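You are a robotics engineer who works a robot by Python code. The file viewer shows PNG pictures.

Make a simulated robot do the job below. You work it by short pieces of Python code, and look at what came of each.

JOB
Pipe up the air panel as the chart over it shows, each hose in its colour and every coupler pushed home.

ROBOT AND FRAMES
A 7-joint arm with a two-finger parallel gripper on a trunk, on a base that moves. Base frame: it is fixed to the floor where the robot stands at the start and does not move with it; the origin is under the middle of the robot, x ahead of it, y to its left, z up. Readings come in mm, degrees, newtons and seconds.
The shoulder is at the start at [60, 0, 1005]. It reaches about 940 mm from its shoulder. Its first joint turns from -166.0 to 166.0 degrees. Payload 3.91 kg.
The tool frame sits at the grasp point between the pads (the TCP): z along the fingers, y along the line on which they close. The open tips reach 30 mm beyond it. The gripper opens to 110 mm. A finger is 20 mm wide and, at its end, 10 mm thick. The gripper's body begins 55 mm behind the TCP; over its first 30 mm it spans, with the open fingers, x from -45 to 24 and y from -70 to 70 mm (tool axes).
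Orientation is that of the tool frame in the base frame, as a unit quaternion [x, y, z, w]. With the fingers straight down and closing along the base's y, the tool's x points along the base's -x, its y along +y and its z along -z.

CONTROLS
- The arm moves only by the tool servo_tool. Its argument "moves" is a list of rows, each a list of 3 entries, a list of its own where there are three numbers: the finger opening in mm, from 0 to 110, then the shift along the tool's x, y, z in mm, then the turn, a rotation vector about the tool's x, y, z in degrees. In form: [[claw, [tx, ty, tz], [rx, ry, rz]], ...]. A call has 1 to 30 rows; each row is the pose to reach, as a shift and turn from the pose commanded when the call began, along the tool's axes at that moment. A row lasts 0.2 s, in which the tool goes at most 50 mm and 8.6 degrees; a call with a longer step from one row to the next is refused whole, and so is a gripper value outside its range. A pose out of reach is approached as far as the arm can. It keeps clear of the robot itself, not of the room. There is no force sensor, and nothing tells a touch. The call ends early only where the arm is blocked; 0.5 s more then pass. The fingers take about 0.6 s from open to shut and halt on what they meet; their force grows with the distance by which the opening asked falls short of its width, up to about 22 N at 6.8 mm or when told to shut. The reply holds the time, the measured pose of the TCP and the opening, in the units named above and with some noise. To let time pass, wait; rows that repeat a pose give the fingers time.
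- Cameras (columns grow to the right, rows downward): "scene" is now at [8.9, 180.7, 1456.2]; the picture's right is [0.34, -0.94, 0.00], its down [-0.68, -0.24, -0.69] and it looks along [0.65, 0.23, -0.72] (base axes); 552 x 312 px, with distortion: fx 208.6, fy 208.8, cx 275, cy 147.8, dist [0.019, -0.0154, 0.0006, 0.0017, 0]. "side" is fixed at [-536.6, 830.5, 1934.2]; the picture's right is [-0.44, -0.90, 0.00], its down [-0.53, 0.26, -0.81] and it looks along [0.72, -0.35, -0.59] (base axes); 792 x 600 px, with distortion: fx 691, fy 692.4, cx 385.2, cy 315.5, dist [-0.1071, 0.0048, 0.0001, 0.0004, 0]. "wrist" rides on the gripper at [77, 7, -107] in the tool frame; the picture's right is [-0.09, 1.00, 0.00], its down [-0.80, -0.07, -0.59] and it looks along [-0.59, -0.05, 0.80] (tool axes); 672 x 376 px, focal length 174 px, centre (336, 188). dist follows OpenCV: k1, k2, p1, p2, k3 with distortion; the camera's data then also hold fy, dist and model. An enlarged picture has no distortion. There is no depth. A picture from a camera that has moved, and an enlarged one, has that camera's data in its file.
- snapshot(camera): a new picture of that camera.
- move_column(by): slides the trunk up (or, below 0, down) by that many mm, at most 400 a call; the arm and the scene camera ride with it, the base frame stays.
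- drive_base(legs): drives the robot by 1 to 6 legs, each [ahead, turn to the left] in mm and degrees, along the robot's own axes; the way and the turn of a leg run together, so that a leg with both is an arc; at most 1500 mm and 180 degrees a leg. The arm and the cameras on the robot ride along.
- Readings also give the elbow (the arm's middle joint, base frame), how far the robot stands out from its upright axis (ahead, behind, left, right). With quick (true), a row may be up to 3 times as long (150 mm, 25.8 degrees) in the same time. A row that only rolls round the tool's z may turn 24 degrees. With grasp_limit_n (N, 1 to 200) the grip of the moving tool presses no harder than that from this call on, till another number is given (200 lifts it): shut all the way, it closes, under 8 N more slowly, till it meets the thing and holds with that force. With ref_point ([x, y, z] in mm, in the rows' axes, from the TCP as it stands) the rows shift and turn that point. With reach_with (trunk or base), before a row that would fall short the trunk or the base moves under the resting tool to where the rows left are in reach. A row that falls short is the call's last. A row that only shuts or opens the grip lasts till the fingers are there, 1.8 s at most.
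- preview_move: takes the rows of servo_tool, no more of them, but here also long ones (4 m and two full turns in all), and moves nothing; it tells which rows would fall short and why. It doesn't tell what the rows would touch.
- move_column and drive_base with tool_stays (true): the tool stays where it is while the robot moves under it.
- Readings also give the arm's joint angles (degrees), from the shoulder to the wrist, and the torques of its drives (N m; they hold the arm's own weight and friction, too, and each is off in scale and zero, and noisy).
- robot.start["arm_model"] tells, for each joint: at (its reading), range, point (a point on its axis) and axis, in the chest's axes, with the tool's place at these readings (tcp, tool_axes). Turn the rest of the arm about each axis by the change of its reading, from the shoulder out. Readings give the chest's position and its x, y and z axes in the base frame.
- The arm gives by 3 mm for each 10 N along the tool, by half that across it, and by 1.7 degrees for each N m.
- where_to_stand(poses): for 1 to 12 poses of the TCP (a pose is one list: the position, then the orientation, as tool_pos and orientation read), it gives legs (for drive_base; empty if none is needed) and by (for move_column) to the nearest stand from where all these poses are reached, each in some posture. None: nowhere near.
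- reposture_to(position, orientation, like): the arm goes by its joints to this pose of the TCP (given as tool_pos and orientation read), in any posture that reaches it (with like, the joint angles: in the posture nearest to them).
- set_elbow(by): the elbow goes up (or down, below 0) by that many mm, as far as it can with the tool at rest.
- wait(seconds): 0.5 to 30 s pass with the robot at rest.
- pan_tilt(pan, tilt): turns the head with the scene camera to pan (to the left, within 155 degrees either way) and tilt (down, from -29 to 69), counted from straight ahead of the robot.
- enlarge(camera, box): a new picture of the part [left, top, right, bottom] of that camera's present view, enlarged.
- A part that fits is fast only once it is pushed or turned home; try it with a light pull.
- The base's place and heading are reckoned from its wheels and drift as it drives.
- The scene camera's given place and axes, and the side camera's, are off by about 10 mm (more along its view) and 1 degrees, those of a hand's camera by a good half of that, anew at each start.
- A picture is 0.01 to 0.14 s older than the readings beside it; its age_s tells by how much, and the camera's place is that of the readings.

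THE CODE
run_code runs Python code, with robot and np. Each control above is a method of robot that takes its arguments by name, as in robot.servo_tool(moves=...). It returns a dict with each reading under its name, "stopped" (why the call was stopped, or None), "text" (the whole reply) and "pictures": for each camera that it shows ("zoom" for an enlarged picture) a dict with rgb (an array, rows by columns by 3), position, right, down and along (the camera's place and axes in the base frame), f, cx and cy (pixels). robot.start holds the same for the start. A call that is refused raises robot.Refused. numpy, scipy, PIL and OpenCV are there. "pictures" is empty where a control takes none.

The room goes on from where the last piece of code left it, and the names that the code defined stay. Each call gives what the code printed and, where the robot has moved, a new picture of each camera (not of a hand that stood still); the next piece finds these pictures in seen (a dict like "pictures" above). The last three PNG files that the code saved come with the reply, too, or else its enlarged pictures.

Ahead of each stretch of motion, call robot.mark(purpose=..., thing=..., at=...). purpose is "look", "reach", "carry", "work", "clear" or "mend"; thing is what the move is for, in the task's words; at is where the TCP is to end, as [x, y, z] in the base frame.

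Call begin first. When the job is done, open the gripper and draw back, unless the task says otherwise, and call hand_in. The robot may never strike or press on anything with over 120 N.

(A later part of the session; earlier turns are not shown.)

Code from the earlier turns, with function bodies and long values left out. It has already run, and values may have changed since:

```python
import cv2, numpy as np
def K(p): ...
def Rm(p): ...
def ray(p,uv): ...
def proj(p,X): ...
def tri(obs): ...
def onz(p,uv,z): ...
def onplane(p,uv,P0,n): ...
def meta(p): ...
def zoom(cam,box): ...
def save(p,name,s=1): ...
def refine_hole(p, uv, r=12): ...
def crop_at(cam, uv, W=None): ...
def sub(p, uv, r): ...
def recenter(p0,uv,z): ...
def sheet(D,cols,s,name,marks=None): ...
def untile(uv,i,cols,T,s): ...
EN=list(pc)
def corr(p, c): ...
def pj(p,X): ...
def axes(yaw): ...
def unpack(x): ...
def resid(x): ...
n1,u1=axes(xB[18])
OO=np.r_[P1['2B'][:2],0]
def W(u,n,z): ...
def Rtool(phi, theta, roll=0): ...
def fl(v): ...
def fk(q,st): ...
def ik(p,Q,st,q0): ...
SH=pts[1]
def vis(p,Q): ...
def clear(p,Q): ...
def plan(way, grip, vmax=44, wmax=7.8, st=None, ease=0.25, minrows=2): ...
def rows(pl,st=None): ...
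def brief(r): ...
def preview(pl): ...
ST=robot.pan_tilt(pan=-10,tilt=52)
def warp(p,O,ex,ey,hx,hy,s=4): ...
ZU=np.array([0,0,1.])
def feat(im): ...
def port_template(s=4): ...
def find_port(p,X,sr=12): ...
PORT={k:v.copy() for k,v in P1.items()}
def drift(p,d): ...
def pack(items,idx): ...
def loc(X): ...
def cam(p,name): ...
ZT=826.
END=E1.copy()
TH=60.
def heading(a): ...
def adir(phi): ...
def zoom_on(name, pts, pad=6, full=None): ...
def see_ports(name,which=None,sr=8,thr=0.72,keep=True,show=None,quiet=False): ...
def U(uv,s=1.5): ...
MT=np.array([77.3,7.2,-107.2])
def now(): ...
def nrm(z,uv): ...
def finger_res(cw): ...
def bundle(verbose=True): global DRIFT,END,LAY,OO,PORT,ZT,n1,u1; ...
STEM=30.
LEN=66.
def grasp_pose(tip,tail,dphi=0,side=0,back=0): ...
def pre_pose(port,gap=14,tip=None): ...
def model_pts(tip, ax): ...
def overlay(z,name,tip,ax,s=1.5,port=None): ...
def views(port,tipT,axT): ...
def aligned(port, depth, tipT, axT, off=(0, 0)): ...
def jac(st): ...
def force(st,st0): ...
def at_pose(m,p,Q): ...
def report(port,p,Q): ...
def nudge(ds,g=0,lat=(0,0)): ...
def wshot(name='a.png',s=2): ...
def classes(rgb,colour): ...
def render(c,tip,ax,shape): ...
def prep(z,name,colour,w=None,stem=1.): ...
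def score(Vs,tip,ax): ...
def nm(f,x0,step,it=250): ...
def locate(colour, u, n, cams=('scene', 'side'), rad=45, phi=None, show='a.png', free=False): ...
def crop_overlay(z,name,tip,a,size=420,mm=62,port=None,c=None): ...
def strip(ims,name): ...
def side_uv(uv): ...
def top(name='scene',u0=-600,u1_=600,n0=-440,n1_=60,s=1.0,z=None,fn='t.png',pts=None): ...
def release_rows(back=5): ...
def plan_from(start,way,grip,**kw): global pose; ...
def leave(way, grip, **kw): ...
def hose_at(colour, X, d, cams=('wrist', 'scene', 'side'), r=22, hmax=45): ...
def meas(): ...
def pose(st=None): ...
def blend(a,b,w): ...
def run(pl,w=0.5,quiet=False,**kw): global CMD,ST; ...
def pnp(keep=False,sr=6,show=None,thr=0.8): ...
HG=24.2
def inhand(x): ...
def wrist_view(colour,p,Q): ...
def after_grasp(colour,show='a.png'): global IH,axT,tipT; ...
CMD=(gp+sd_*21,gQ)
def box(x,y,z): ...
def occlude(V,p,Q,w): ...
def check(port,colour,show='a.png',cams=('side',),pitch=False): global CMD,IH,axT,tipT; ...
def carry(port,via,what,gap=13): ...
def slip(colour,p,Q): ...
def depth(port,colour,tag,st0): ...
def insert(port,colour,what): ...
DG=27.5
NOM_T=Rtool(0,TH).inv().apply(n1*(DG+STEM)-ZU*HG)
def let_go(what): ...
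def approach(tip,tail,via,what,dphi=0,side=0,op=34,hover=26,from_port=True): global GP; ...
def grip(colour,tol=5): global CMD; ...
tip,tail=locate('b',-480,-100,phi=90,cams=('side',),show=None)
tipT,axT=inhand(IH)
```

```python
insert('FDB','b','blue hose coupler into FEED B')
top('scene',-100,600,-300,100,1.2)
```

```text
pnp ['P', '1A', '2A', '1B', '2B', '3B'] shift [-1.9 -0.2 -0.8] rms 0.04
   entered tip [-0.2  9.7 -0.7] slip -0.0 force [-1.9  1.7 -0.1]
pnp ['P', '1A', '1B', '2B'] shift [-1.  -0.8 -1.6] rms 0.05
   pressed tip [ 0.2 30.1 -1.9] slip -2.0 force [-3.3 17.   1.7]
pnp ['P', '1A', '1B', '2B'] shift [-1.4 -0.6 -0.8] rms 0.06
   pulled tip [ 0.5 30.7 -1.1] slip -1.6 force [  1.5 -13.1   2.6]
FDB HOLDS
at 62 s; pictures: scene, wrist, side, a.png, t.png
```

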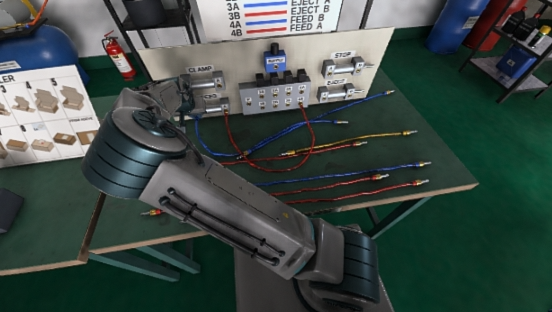

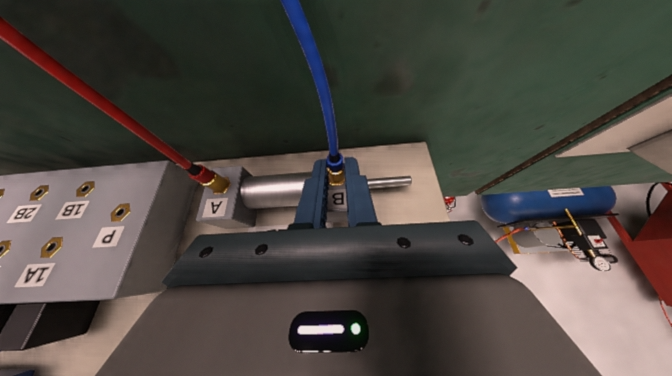

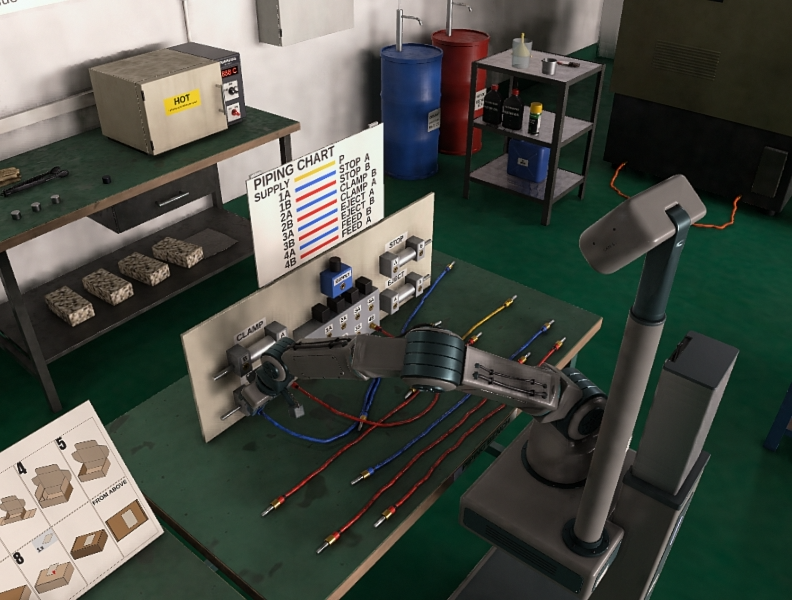

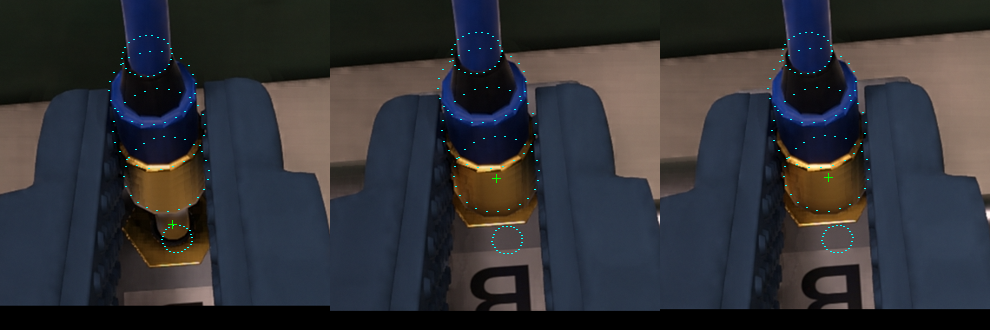

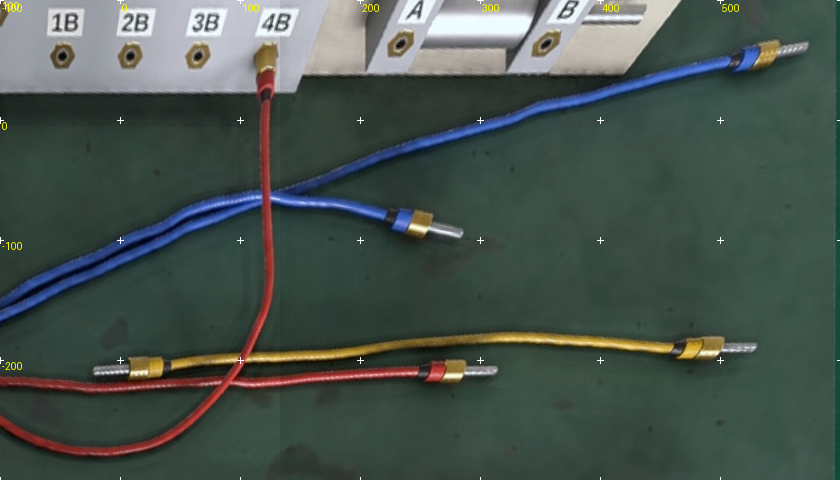

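```python
tip,tail=locate('b',249,-86,phi=-100,cams=('scene',),show=None)
let_go('blue hose coupler in FEED B')
approach(tip,tail,[(W(-150,-150,1000),Rtool(-15,TH)),(W(150,-130,990),Rtool(-70,TH))],'blue hose, right coupler (for 4A)',dphi=18,op=38)
grip('b')
```

```text
coupler b sleeve u,n,phi [ 245.3  -89.1 -103.4] score per view 293
t 67.9 at [228.2 -86.8 875.1] grip 37.5 q [-34.  62. -71. 102.  45.  42.  39.] off [ 2.1  1.6 -1.5] 0.38
coupler b sleeve u,n,phi [ 249.6  -89.4 -104.5] score per view 136
   fixed cameras minus wrist [-4.2  0.4  0. ]
t 69.1 at [228.2 -87.1 851.3] grip 13.5 q [-33.  63. -68. 103.  46.  40.  38.] off [2.1 1.3 0.7] 0.11
in hand [ 1.5 -0.4 -0.1  0.  -1.1] score 33
at 69 s; pictures: scene, wrist, side, b.png, a.png
```

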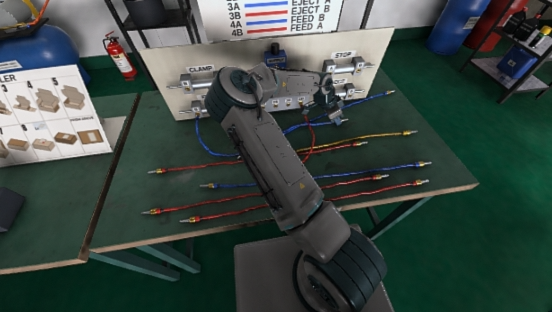

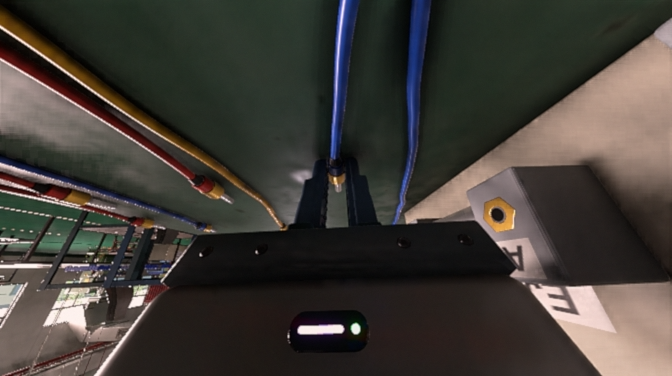

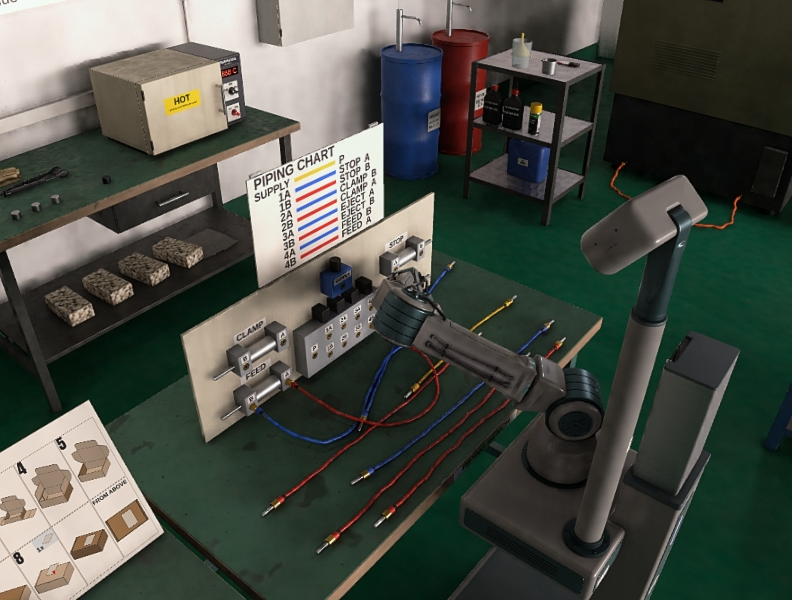

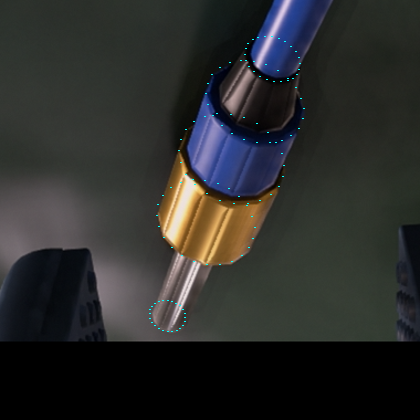

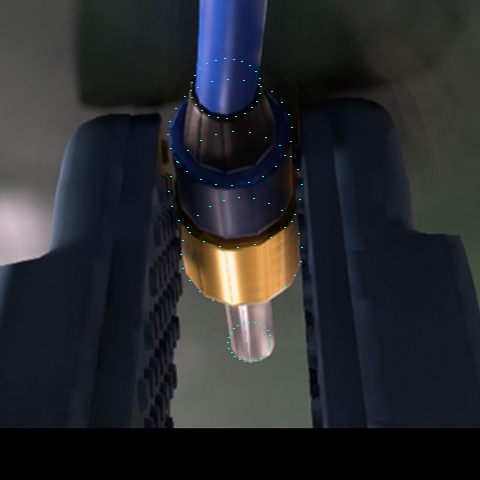

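```python
carry('4A',[(W(205,-190,945),Rtool(-45,TH)),(W(130,-175,965),Rtool(-12,TH))],'blue hose coupler to 4A')
check('4A','b')
```

```text
t 73.1 at [108.5 -74.4 951.4] grip 13.5 q [-13.  21. -30. 116.  50.  23. -56.] off [ 4.  -2.4  0.1] 0.45
pnp ['P', '1A', '2A', '3A', '2B', '3B', 'CLA', 'STB', 'EJA', 'EJB'] shift [-1.6 -0.9  0.1] rms 0.03
in hand [ 1.5 -0.4 -0.1  0.  -1.1] -> [ 1.1 -0.6  0.1  0.3 -0.6] score 110
tip rel 4A [  1.91 -16.83   0.  ] axis [ -0.54 100.     0.03]
at 73 s; pictures: scene, wrist, side, a.png
```

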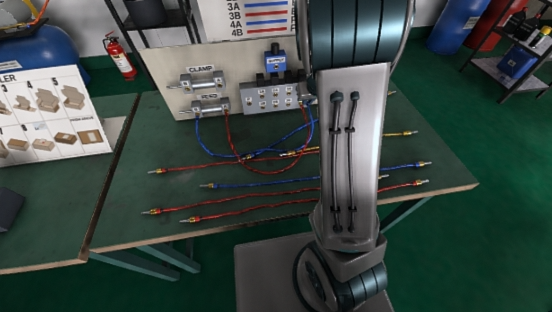

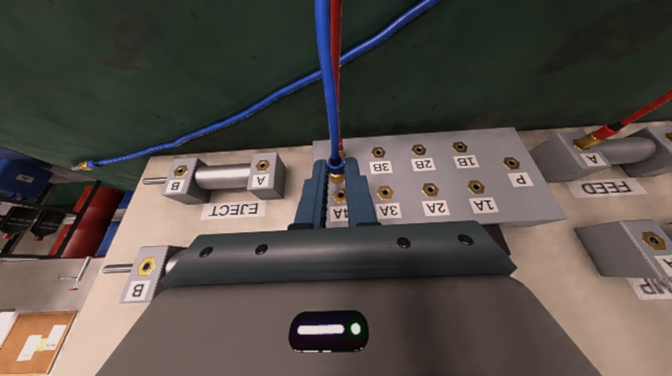

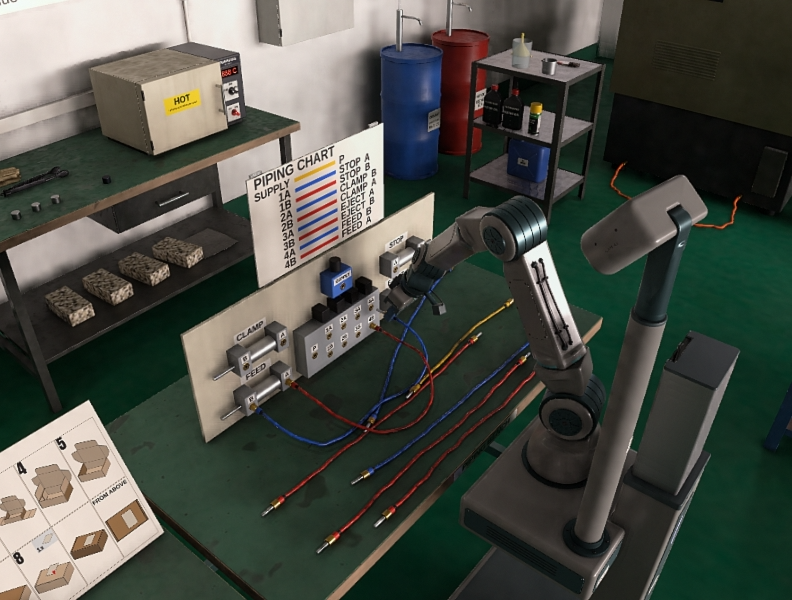

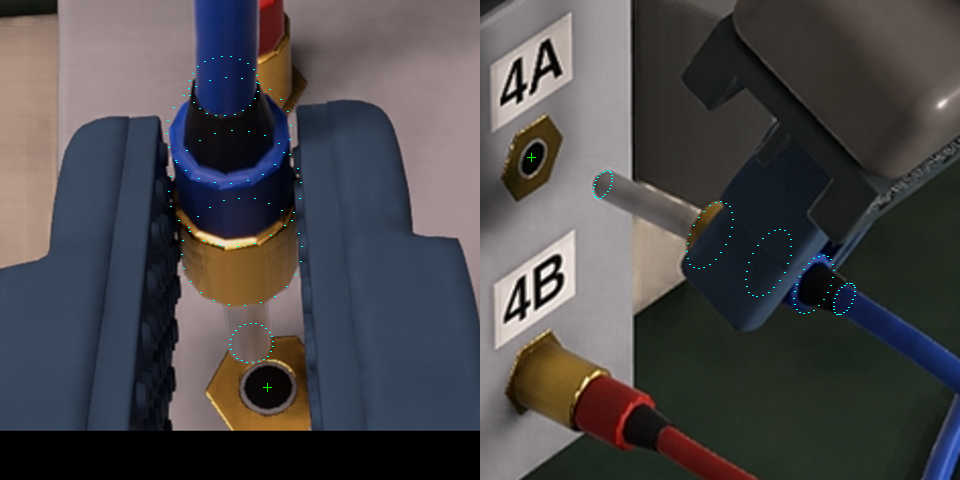

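```python
insert('4A','b','blue hose coupler into 4A')
z=zoom('side',[385,235,475,303]); save(z,'b.png')
pc_=cam(z,'side'); print(meta(z))
```

```text
pnp ['P', '1A', '2A', '3A', '2B', '3B', 'STB', 'EJA', 'EJB'] shift [-0.6 -0.8 -0.6] rms 0.03
   entered tip [-0.4  8.  -2.1] slip -1.2 force [-1.1  1.1  1.7]
pnp ['1A', '2A', '3A', 'STB', 'EJA', 'EJB'] shift [-2.  -0.8 -0.3] rms 0.02
   pressed tip [-0.1 29.5 -1.9] slip -2.8 force [-2.9 13.6  4. ]
pnp ['1A', '2A', '3A', '3B', 'STB', 'EJA', 'EJB'] shift [-1.1 -0.4 -1.6] rms 0.02
   pulled tip [-0.1 29.8 -1. ] slip -2.3 force [ -1.  -14.7   5.3]
4A HOLDS
{'position': array([-536.6,  830.5, 1934.2]), 'right': array([-0.4, -0.9,  0. ]), 'down': array([-0.5,  0.3, -0.8]), 'along': array([ 0.7, -0.4, -0.6]), 'f': 6061.4, 'cx': 1.5, 'cy': 708.0, 'age_s': 0.054}
at 77 s; pictures: scene, wrist, side, a.png, b.png
```

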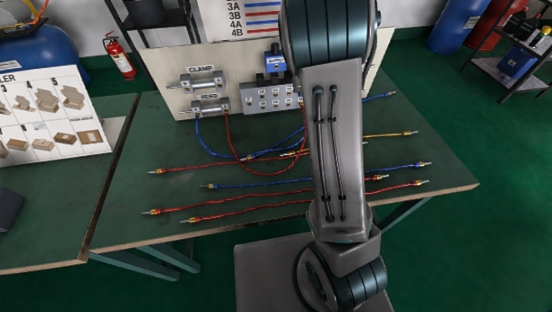

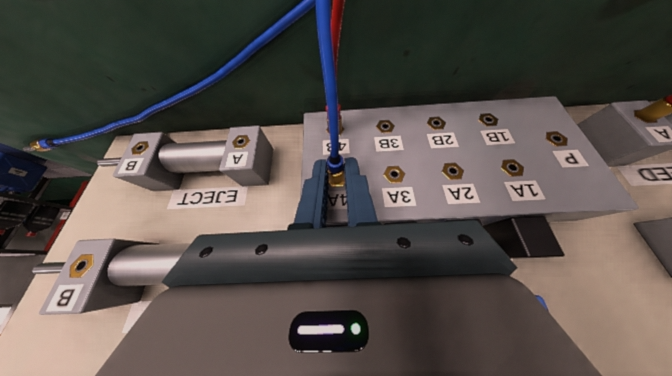

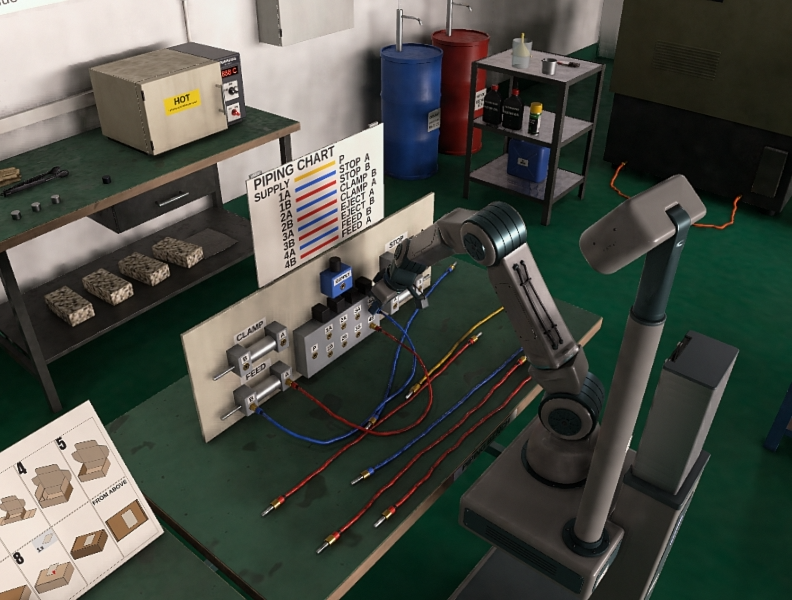

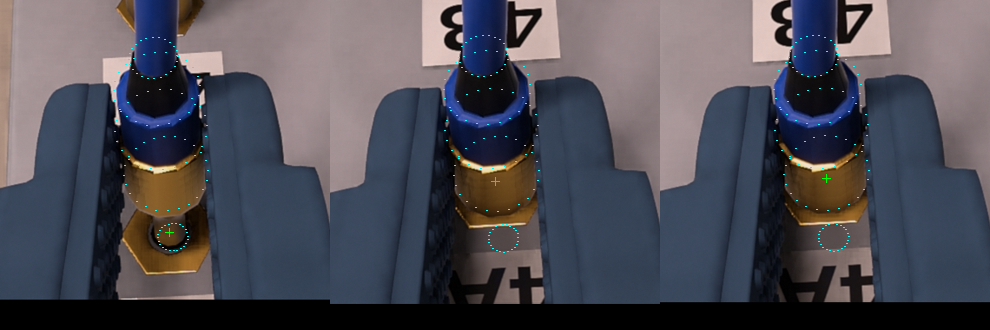

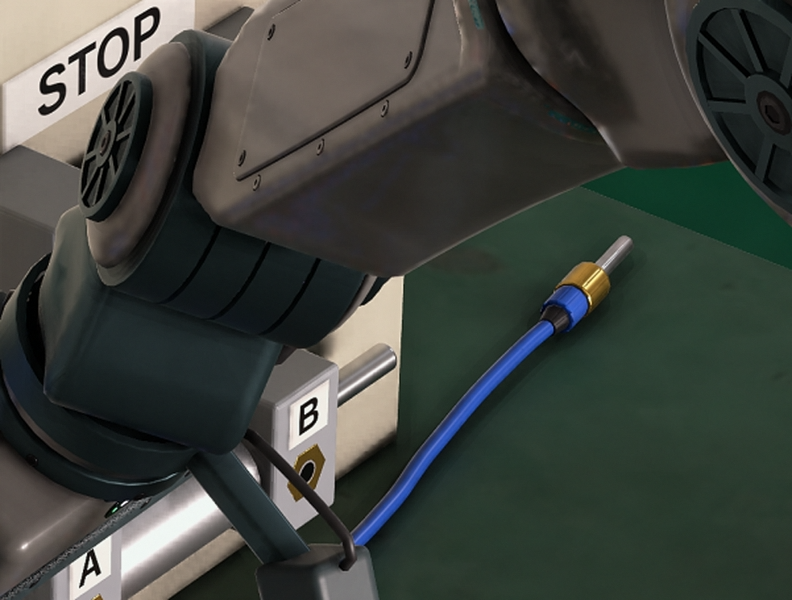

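```python
ZTAB=818.5
print('panel corner',loc(onz(pc_,(397,441),ZTAB)))
u,n,_=loc(onz(pc_,(583,286),ZT+9)); tip,tail=locate('b',u,n,phi=-85,cams=('side','scene'),show='a.png')
HULL=np.r_[box((-24,24),(-63,-30,0,30,63),(-55,-75,-95,-115)),box((-45,),(-22,22),(-65,-120)),box((65,100),(-8,22),(-90,-130)),np.array([[45*np.cos(t),45*np.sin(t),z] for t in np.arange(0,6.28,.5) for z in(-120,-160,-205,-240)])]
def clearance(p,Q,op=34):
    B=loc(p+Q.apply(np.r_[HULL,box((-10,10),(-op/2-10,op/2+10),(30,10)),box((-10,10),(-op/2-15,op/2+15),(10,-20,-50))])); m={}
    for k,lo,hi in [('board',[-412,44,818],[418,57,1125]),('cylR',[180,0,848],[336,45,1045]),('rodR',[330,17,880],[395,29,1010]),('cylL',[-330,0,848],[-175,45,1045]),('rodL',[-390,17,880],[-325,29,1010]),('valve',[-137,0,835],[137,45,1100])]:
        m[k]=round(float(np.linalg.norm(np.maximum(np.maximum(lo-B,B-hi),0),axis=1).min()),1)
    return min(m.items(),key=lambda a:a[1])
for dphi in (15,22,30,38):
    gp,gQ,gphi=grasp_pose(tip,tail,dphi,-4); print(dphi,loc(gp),round(gphi),clearance(gp,gQ,48),np.linalg.norm(gp+gQ.apply([0,0,-205])-SH).round())
top('side',-350,350,-330,20,1.5)
```

```text
panel corner [423.3  42.  818.5]
coupler b sleeve u,n,phi [531.   42.6 -79.7] score per view 224
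15 [514.5  32.4 850.6] -65 ('board', 0.0) 711.0
22 [515.7  31.3 850.6] -58 ('board', 1.3) 705.0
30 [517.2  30.3 850.6] -50 ('board', 11.8) 701.0
38 [518.8  29.4 850.6] -42 ('board', 22.1) 699.0
at 77 s; pictures: a.png, t.png
```

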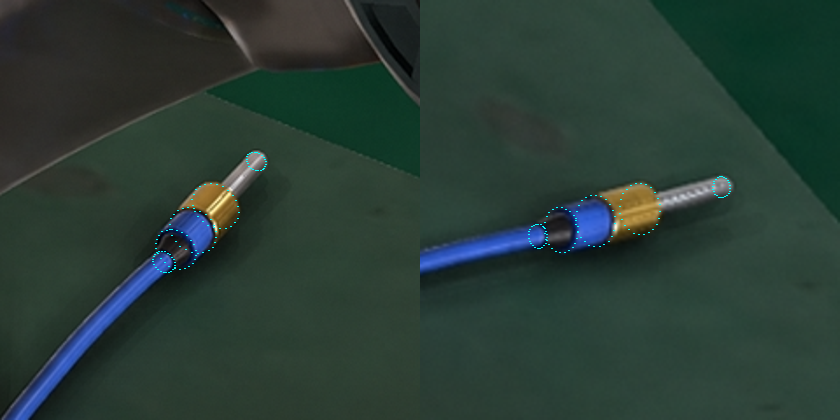

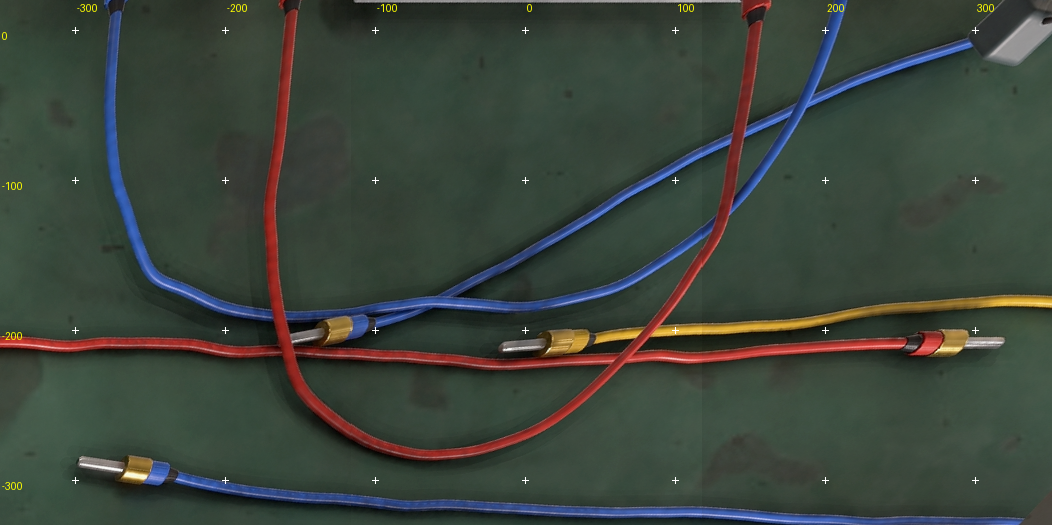

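```python
def clearance(p,Q,op=34):
    B=loc(p+Q.apply(np.r_[HULL,box((-10,10),(-op/2-10,op/2+10),(30,10)),box((-10,10),(-op/2-15,op/2+15),(10,-20,-50))])); m={}
    for k,lo,hi in [('board',[-418,42,818],[424,55,1125]),('chart',[-212,40,1125],[215,60,1380]),('cylR',[180,0,848],[336,45,1045]),('rodR',[330,17,880],[400,29,1010]),('cylL',[-330,0,848],[-175,45,1045]),('rodL',[-395,17,880],[-325,29,1010]),('valve',[-137,0,835],[137,45,1100])]:
        m[k]=round(float(np.linalg.norm(np.maximum(np.maximum(lo-B,B-hi),0),axis=1).min()),1)
    return min(m.items(),key=lambda a:a[1])
gp,gQ,gphi=grasp_pose(tip,tail,36,-4); p,Q=CMD
via=[(W(330,-140,1010),Rtool(-22,TH)),(W(500,-30,965),Rtool(-42,TH))]
pl=plan([(p-n1*30+ZU*60,Q)]+via+[(gp+ZU*71,gQ),(gp+ZU*26,gQ)],50,vmax=45); print([clearance(p,Q,50)[1] for g,p,Q in pl]); preview(pl)
```

```text
[14.9, 30.8, 49.6, 66.3, 76.6, 82.8, 81.0, 71.2, 63.3, 51.2, 36.7, 30.7, 17.4, 14.3, 14.0]
15 rows: every row is in reach
at 77 s; pictures: scene, wrist, side
```

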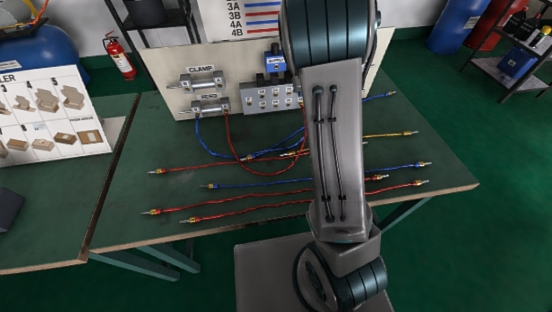

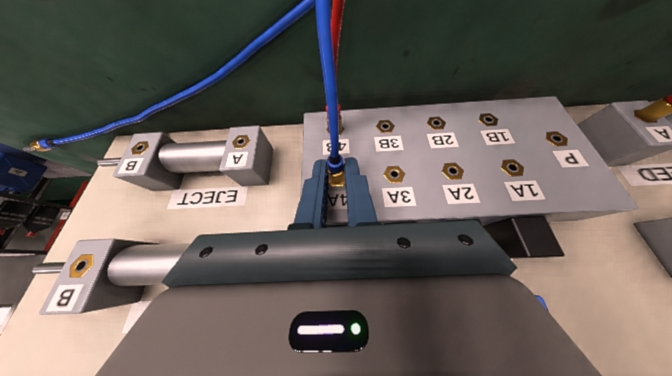

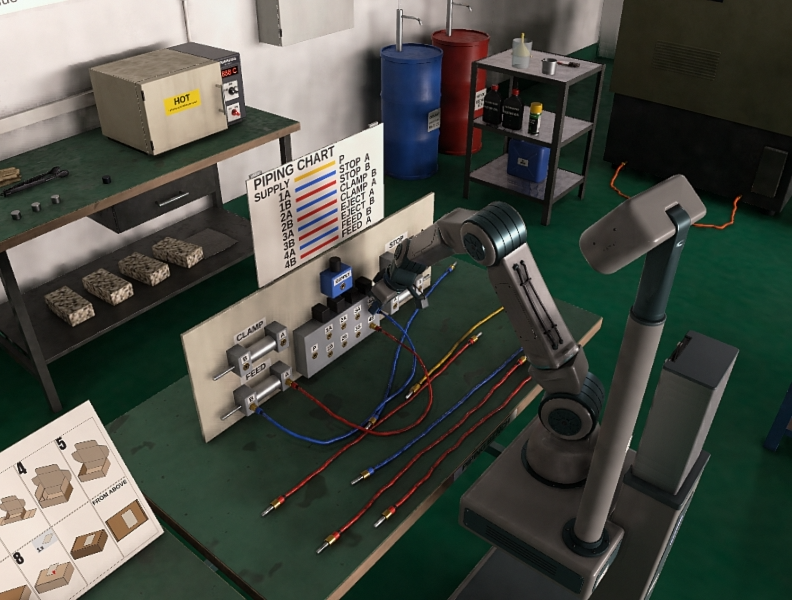

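```python
let_go('blue hose coupler in 4A')
approach(tip,tail,via,'blue hose, right coupler (for EJECT A)',dphi=36,side=-4,op=50)
grip('b')
```

```text
t 81.6 at [520.3  35.8 878.3] grip 50.2 q [ 22.  70. -45.  44.  50.  47. -13.] off [2.  6.2 1.7] 0.57
coupler b sleeve u,n,phi [534.3  44.2 -80. ] score per view 244
   fixed cameras minus wrist [-3.3 -1.5  0. ]
t 82.8 at [521.9  28.7 851.1] grip 13.4 q [ 22.  71. -44.  47.  51.  44. -15.] off [ 3.5 -0.8  0.4] 0.4
in hand [-3.3 -0.2 -0.1  0.  -1.3] score 76
at 83 s; pictures: scene, wrist, side, b.png, a.png
```

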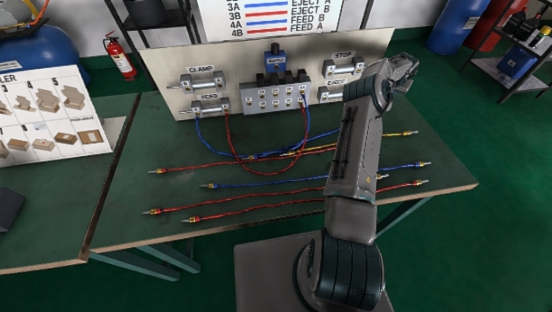

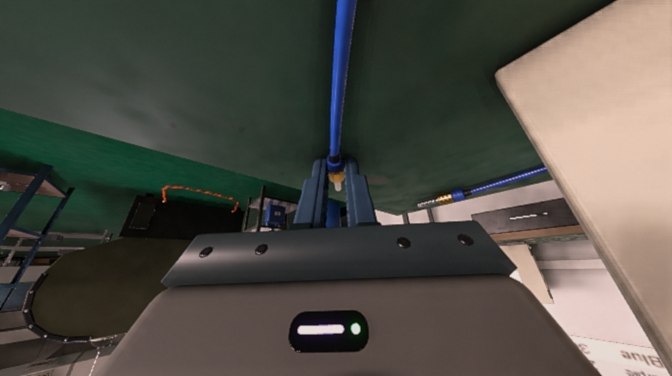

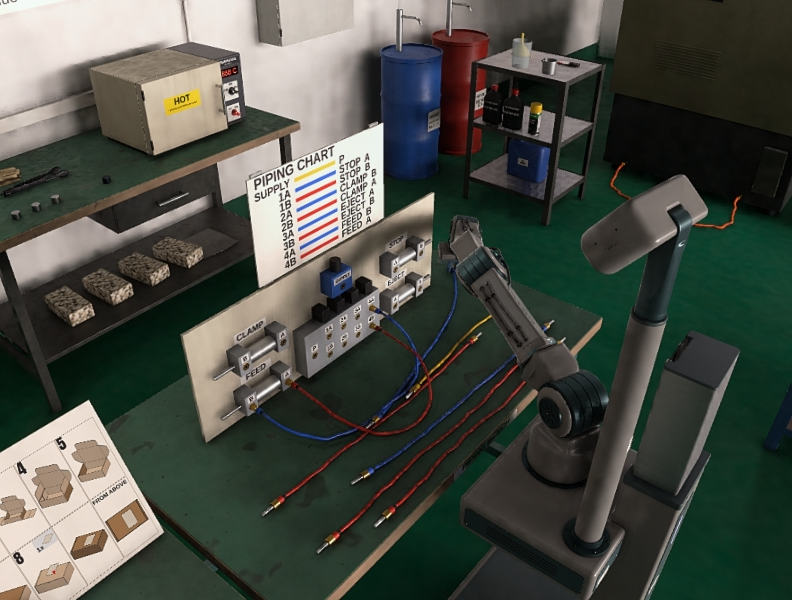

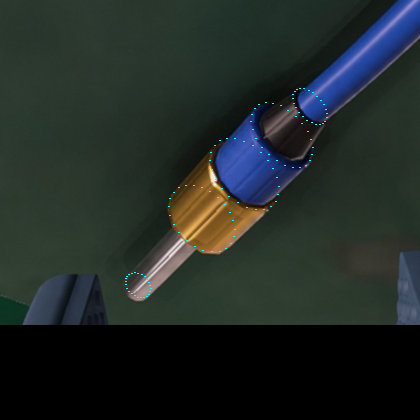

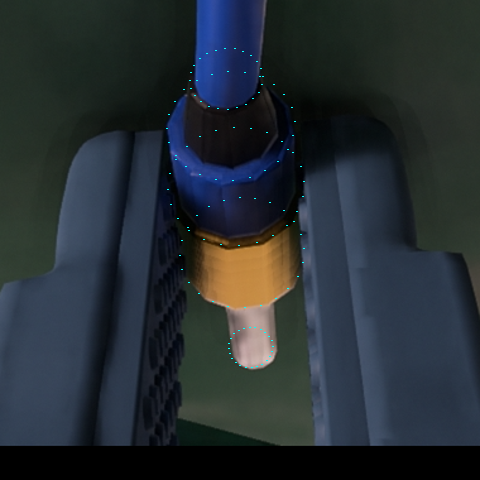

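```python
X=onz(cam(seen['wrist'],'wrist'),(445,199),ZT+9); u,n,_=loc(X); print(u,n)
B9=locate('b',u,n,cams=('wrist',),rad=25,phi=-90,show='b.png')
p,Q=CMD; pp,pQ=aligned('EJA',-13,tipT,axT)
pl=plan([(p+ZU*35-n1*15+u1*5,Q),(W(490,-70,890),Rtool(-58,TH)),(W(330,-105,895),Rtool(-60,TH)),(pp-n1*40+u1*15,Rtool(-12,TH)),(pp,pQ)],0,vmax=38)
print([clearance(p,Q,14)[1] for g,p,Q in pl])
robot.mark(purpose='carry',thing='blue hose coupler to EJECT A',at=fl(pp))
assert min(clearance(p,Q,14)[1] for g,p,Q in pl)>12
run(pl); check('EJA','b')
```

```text
499.6858289679166 210.07226537783905
coupler b sleeve u,n,phi [496.4 208.3 -85.4] score per view 270
[19.6, 27.9, 39.3, 45.7, 43.9, 51.5, 43.7, 50.4, 59.8, 68.2, 75.7, 76.2, 73.4, 67.8, 58.0, 48.4, 43.2]
t 86.7 at [204.  -68.4 902.4] grip 13.5 q [ 14.  28. -11. 112.  55.  20. -73.] off [ 0.3 -1.2 -0.6] 0.27
pnp ['P', '1A', '2A', '3B', 'EJB'] shift [-1.2 -1.  -0.8] rms 0.03
in hand [-3.3 -0.2 -0.1  0.  -1.3] -> [-3.5 -0.5 -0.   0.2 -0.8] score 128
tip rel EJA [ -1.27 -15.53  -1.74] axis [ -0.88 100.    -0.03]
at 87 s; pictures: scene, wrist, side, b.png, a.png
```

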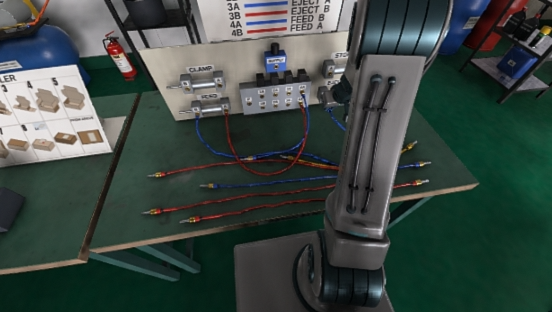

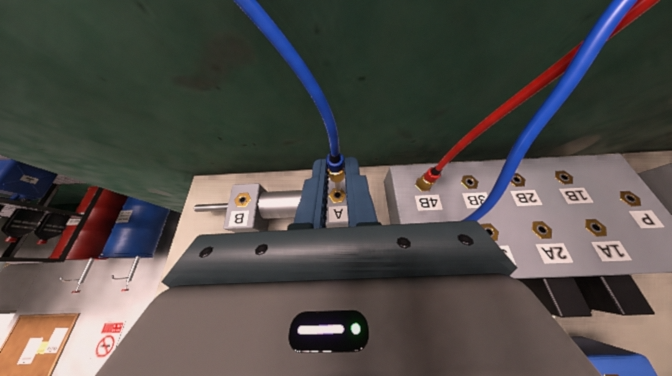

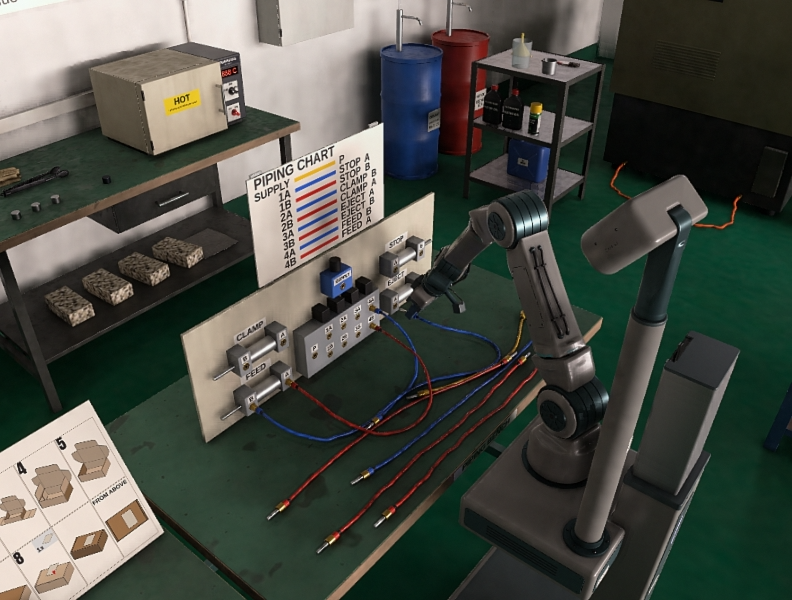

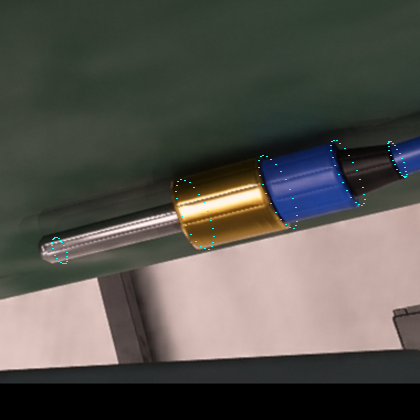

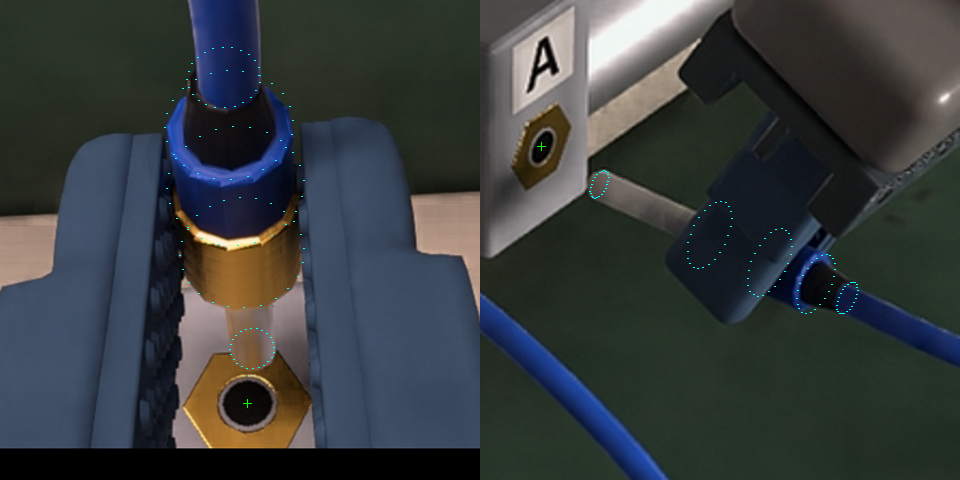

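```python
insert('EJA','b','blue hose coupler into EJECT A')
top('side',-560,600,-440,20,1.2)
```

```text
pnp ['1A', '2A', '3A', '3B', 'EJB'] shift [-0.4 -0.2  0.3] rms 0.04
   entered tip [ 0.1  9.6 -0.2] slip 0.2 force [-1.1  2.7  1.5]
pnp ['2A', '3A', 'EJB'] shift [-1.  -0.6 -0.1] rms 0.02
   pressed tip [ 0.6 29.  -0.6] slip -0.7 force [ 1.9 21.2  3.4]
pnp ['2A', '3A', 'EJB'] shift [-0.3 -1.1 -0.2] rms 0.03
   pulled tip [ 0.6 29.1 -0.3] slip -0.6 force [-0.7 -9.3  3.9]
EJA HOLDS
at 91 s; pictures: scene, wrist, side, a.png, t.png
```

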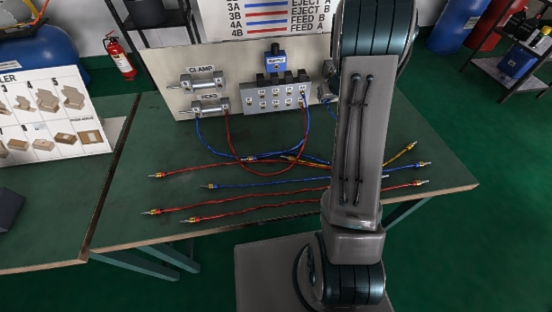

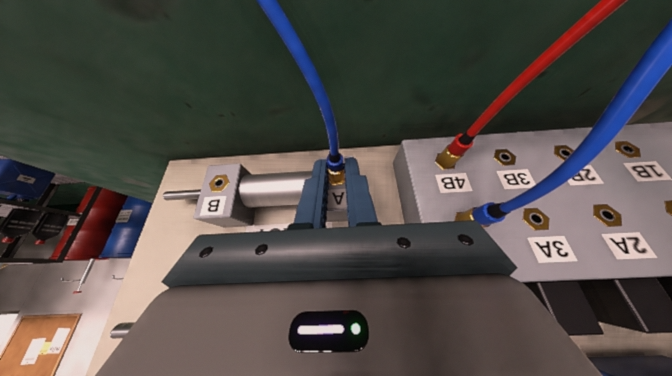

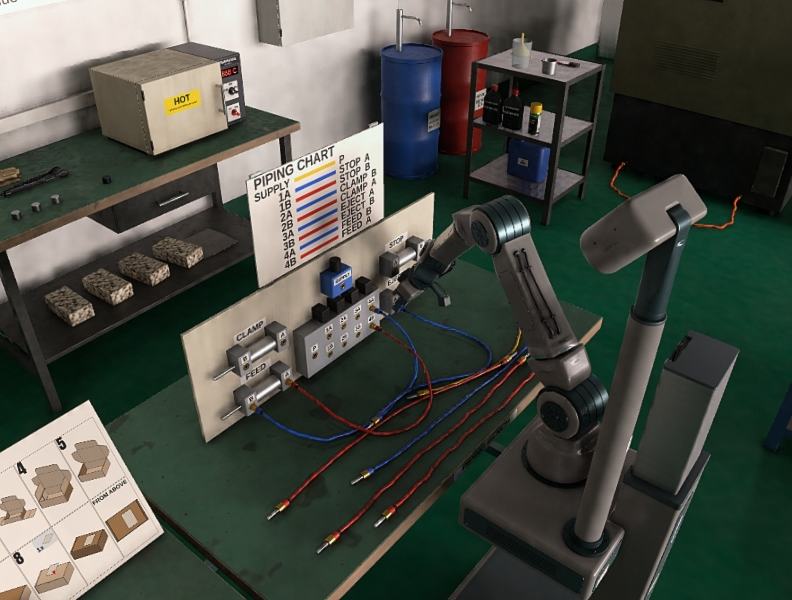

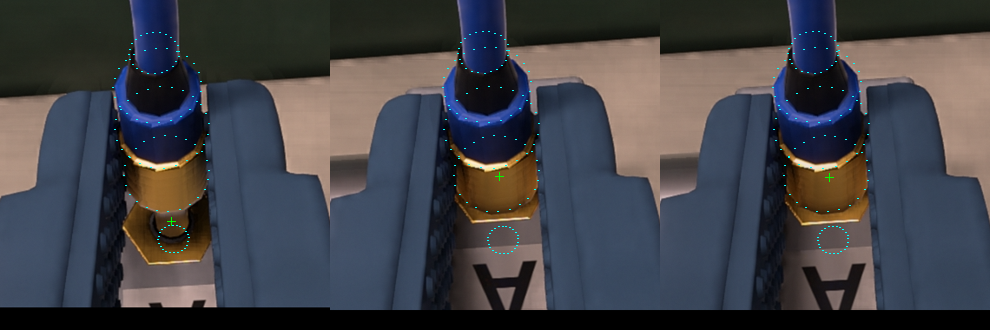

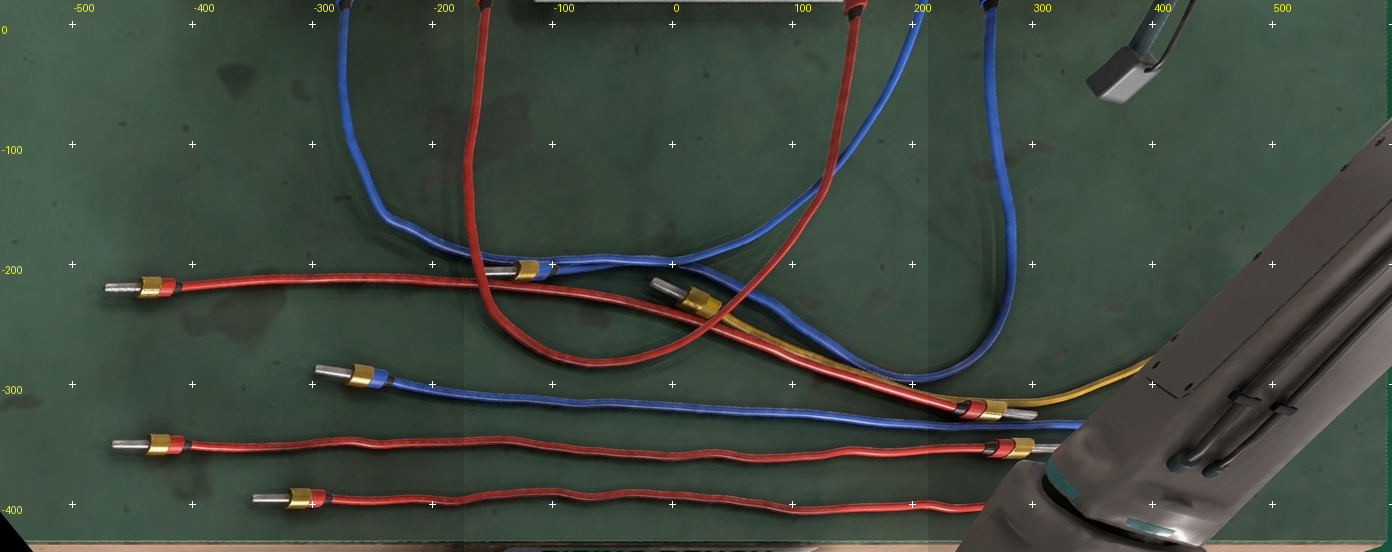

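```python
def repress(port,colour,what):
    global IH,tipT,axT,CMD
    p,Q=CMD; robot.mark(purpose='work',thing=what,at=fl(aligned(port,30,tipT,axT)[0]))
    run([(21,p-n1*1.0,Q),(21,p-n1*1.0,Q),(0,p-n1*1.0,Q)],w=0,quiet=True); st0=ST
    CMD=pnp(); ds,V=slip(colour,*CMD); V=wrist_view(colour,*CMD)
    def f(x):
        y=IH.copy(); y[0]+=x[0]; y[4]+=x[1]; t,a=inhand(y); return -score([V],CMD[0]+CMD[1].apply(t),CMD[1].apply(a))
    x,_=max((nm(f,[d,0],[1,1.],80) for d in(0,4)),key=lambda r:r[1]); IH[0]+=x[0]; tipT,axT=inhand(IH); print('in hand',IH); report(port,*CMD)
    p,Q=CMD; ims=[]
    run([(0,p+n1*d,Q) for d in (3.5,6.5,8.5)],w=0,quiet=True)
    t,ds,im=depth(port,colour,'pressed',st0); ims.append(im)
    robot.mark(purpose='work',thing='light pull: '+what,at=fl(p))
    run([(0,p+n1*d,Q) for d in (2,-3,-4.5)],w=0,quiet=True)
    t,ds,im=depth(port,colour,'pulled',st0); ims.append(im); strip(ims,'a.png')
repress('EJA','b','blue hose coupler into EJECT A')
```

```text
pnp ['2A', '3A', 'EJB'] shift [-0.8 -0.7 -0. ] rms 0.03
in hand [-4.  -0.5 -0.   0.2 -0.8]
tip rel EJA [ 0.62 29.14 -0.17] axis [ 0.35 99.99  0.97]
pnp ['2A', '3A', 'EJB'] shift [-0.7 -1.  -1.5] rms 0.03
   pressed tip [ 0.6 29.2 -0.2] slip 0.0 force [ 0.9 20.2 -1.2]
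pnp ['2A', '3A', 'EJB'] shift [ 0.1 -0.9 -1.5] rms 0.03
   pulled tip [ 0.5 27.   0.7] slip 0.7 force [-1.  -2.5  2. ]
at 94 s; pictures: scene, wrist, side, a.png
```

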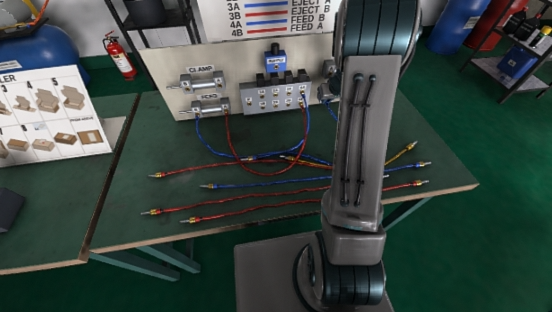

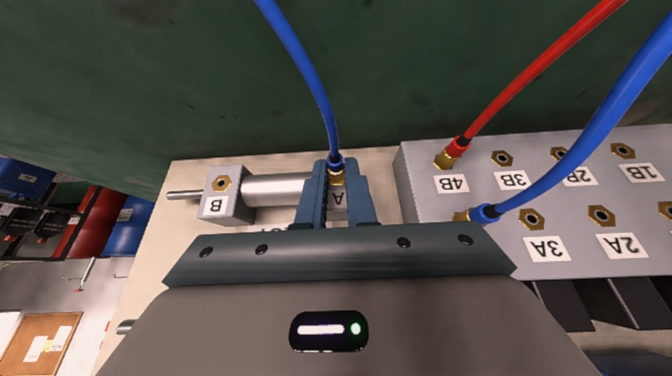

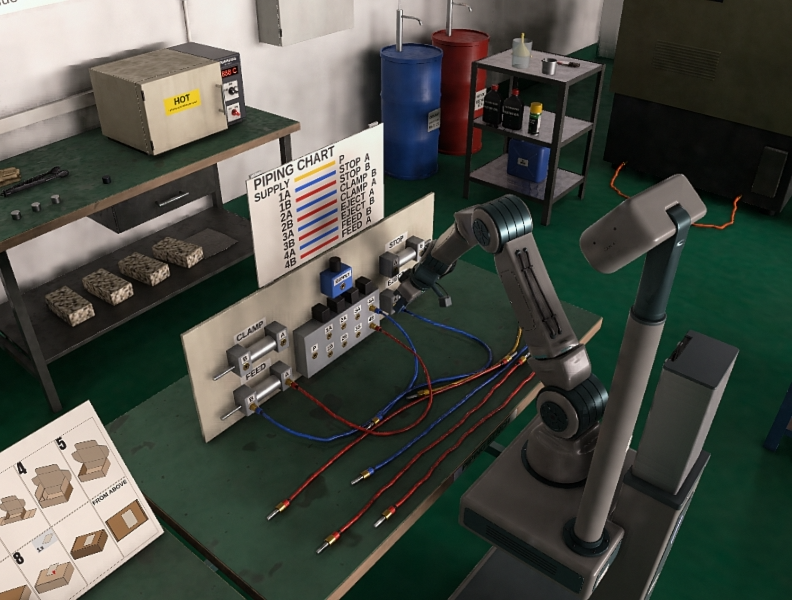

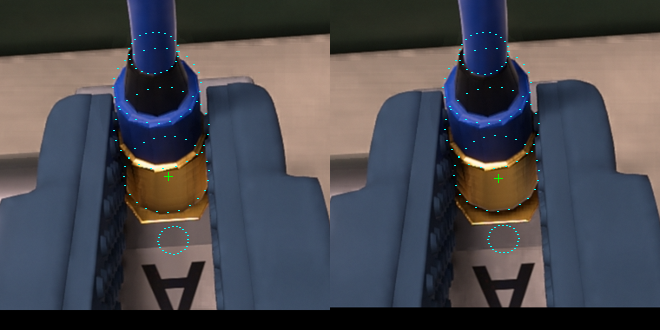

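```python
def regrip(port,colour,what,back):
    global IH,tipT,axT,CMD
    p,Q=CMD; robot.mark(purpose='work',thing=what,at=fl(aligned(port,30,tipT,axT)[0]))
    run([(24,p,Q)],w=0,quiet=True); print('open',ST['gripper_width']); CMD=pnp(); report(port,*CMD)
    tgt=PORT[port]+n1*back-Rtool(0,TH).apply(NOM_T)
    run([(24,tgt,Rtool(0,TH)),(0,tgt,Rtool(0,TH))],w=0,quiet=True); print('shut',ST['gripper_width'])
    CMD=pnp(); p,Q=CMD; V=wrist_view(colour,p,Q); h=(PORT[port]-(p+Q.apply(NOM_T)))[2]
    def f(x):
        t,a=inhand([x[0],h,x[1],0,x[2]]); return -score([V],p+Q.apply(t),Q.apply(a))
    x,s_=max((nm(f,[d,0,0],[1.5,.5,1.]) for d in(-3,0,3)),key=lambda r:r[1]); IH=np.array([x[0],h,x[1],0,x[2]]); tipT,axT=inhand(IH); print('in hand',IH); report(port,p,Q)
def press_pull(port,colour,what):
    st0=ST; p,Q=CMD; d0=(loc(p+Q.apply(tipT))-loc(PORT[port]))[1]; ims=[]
    run([(0,p+n1*(d-d0),Q) for d in (33,36.5,38.5)],w=0,quiet=True)
    t,ds,im=depth(port,colour,'pressed',st0); ims.append(im)
    robot.mark(purpose='work',thing='light pull: '+what,at=fl(p))
    run([(0,p+n1*(d-d0-ds),Q) for d in (31,25,22,21)],w=0,quiet=True)
    t,ds,im=depth(port,colour,'pulled',st0); ims.append(im); strip(ims,'a.png')
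regrip('EJA','b','blue hose coupler into EJECT A',26.0)
press_pull('EJA','b','blue hose coupler into EJECT A')
```

```text
open 23.6
pnp ['2A', '3A', 'EJB'] shift [-0.8 -0.7 -1.9] rms 0.03
tip rel EJA [ 0.53 21.34  1.31] axis [ -0.09 100.     0.26]
shut 13.5
pnp ['2A', '3A', 'EJB'] shift [-1.5 -1.3 -0.4] rms 0.02
in hand [-0.4 -0.4 -0.2  0.  -0.2]
tip rel EJA [ 1.08 24.91 -0.  ] axis [  0.68 100.    -0.12]
pnp ['2A', '3A', 'EJB'] shift [ 0.   0.3 -0. ] rms 0.02
   pressed tip [ 0.8 28.7 -1. ] slip -4.1 force [ 1.  15.  -1.8]
pnp ['2A', '3A', 'EJB'] shift [-1.1 -0.9 -0.5] rms 0.03
   pulled tip [ 0.6 26.1 -0.2] slip -3.7 force [ -1.7 -13.8   0.8]
at 98 s; pictures: scene, wrist, side, a.png
```

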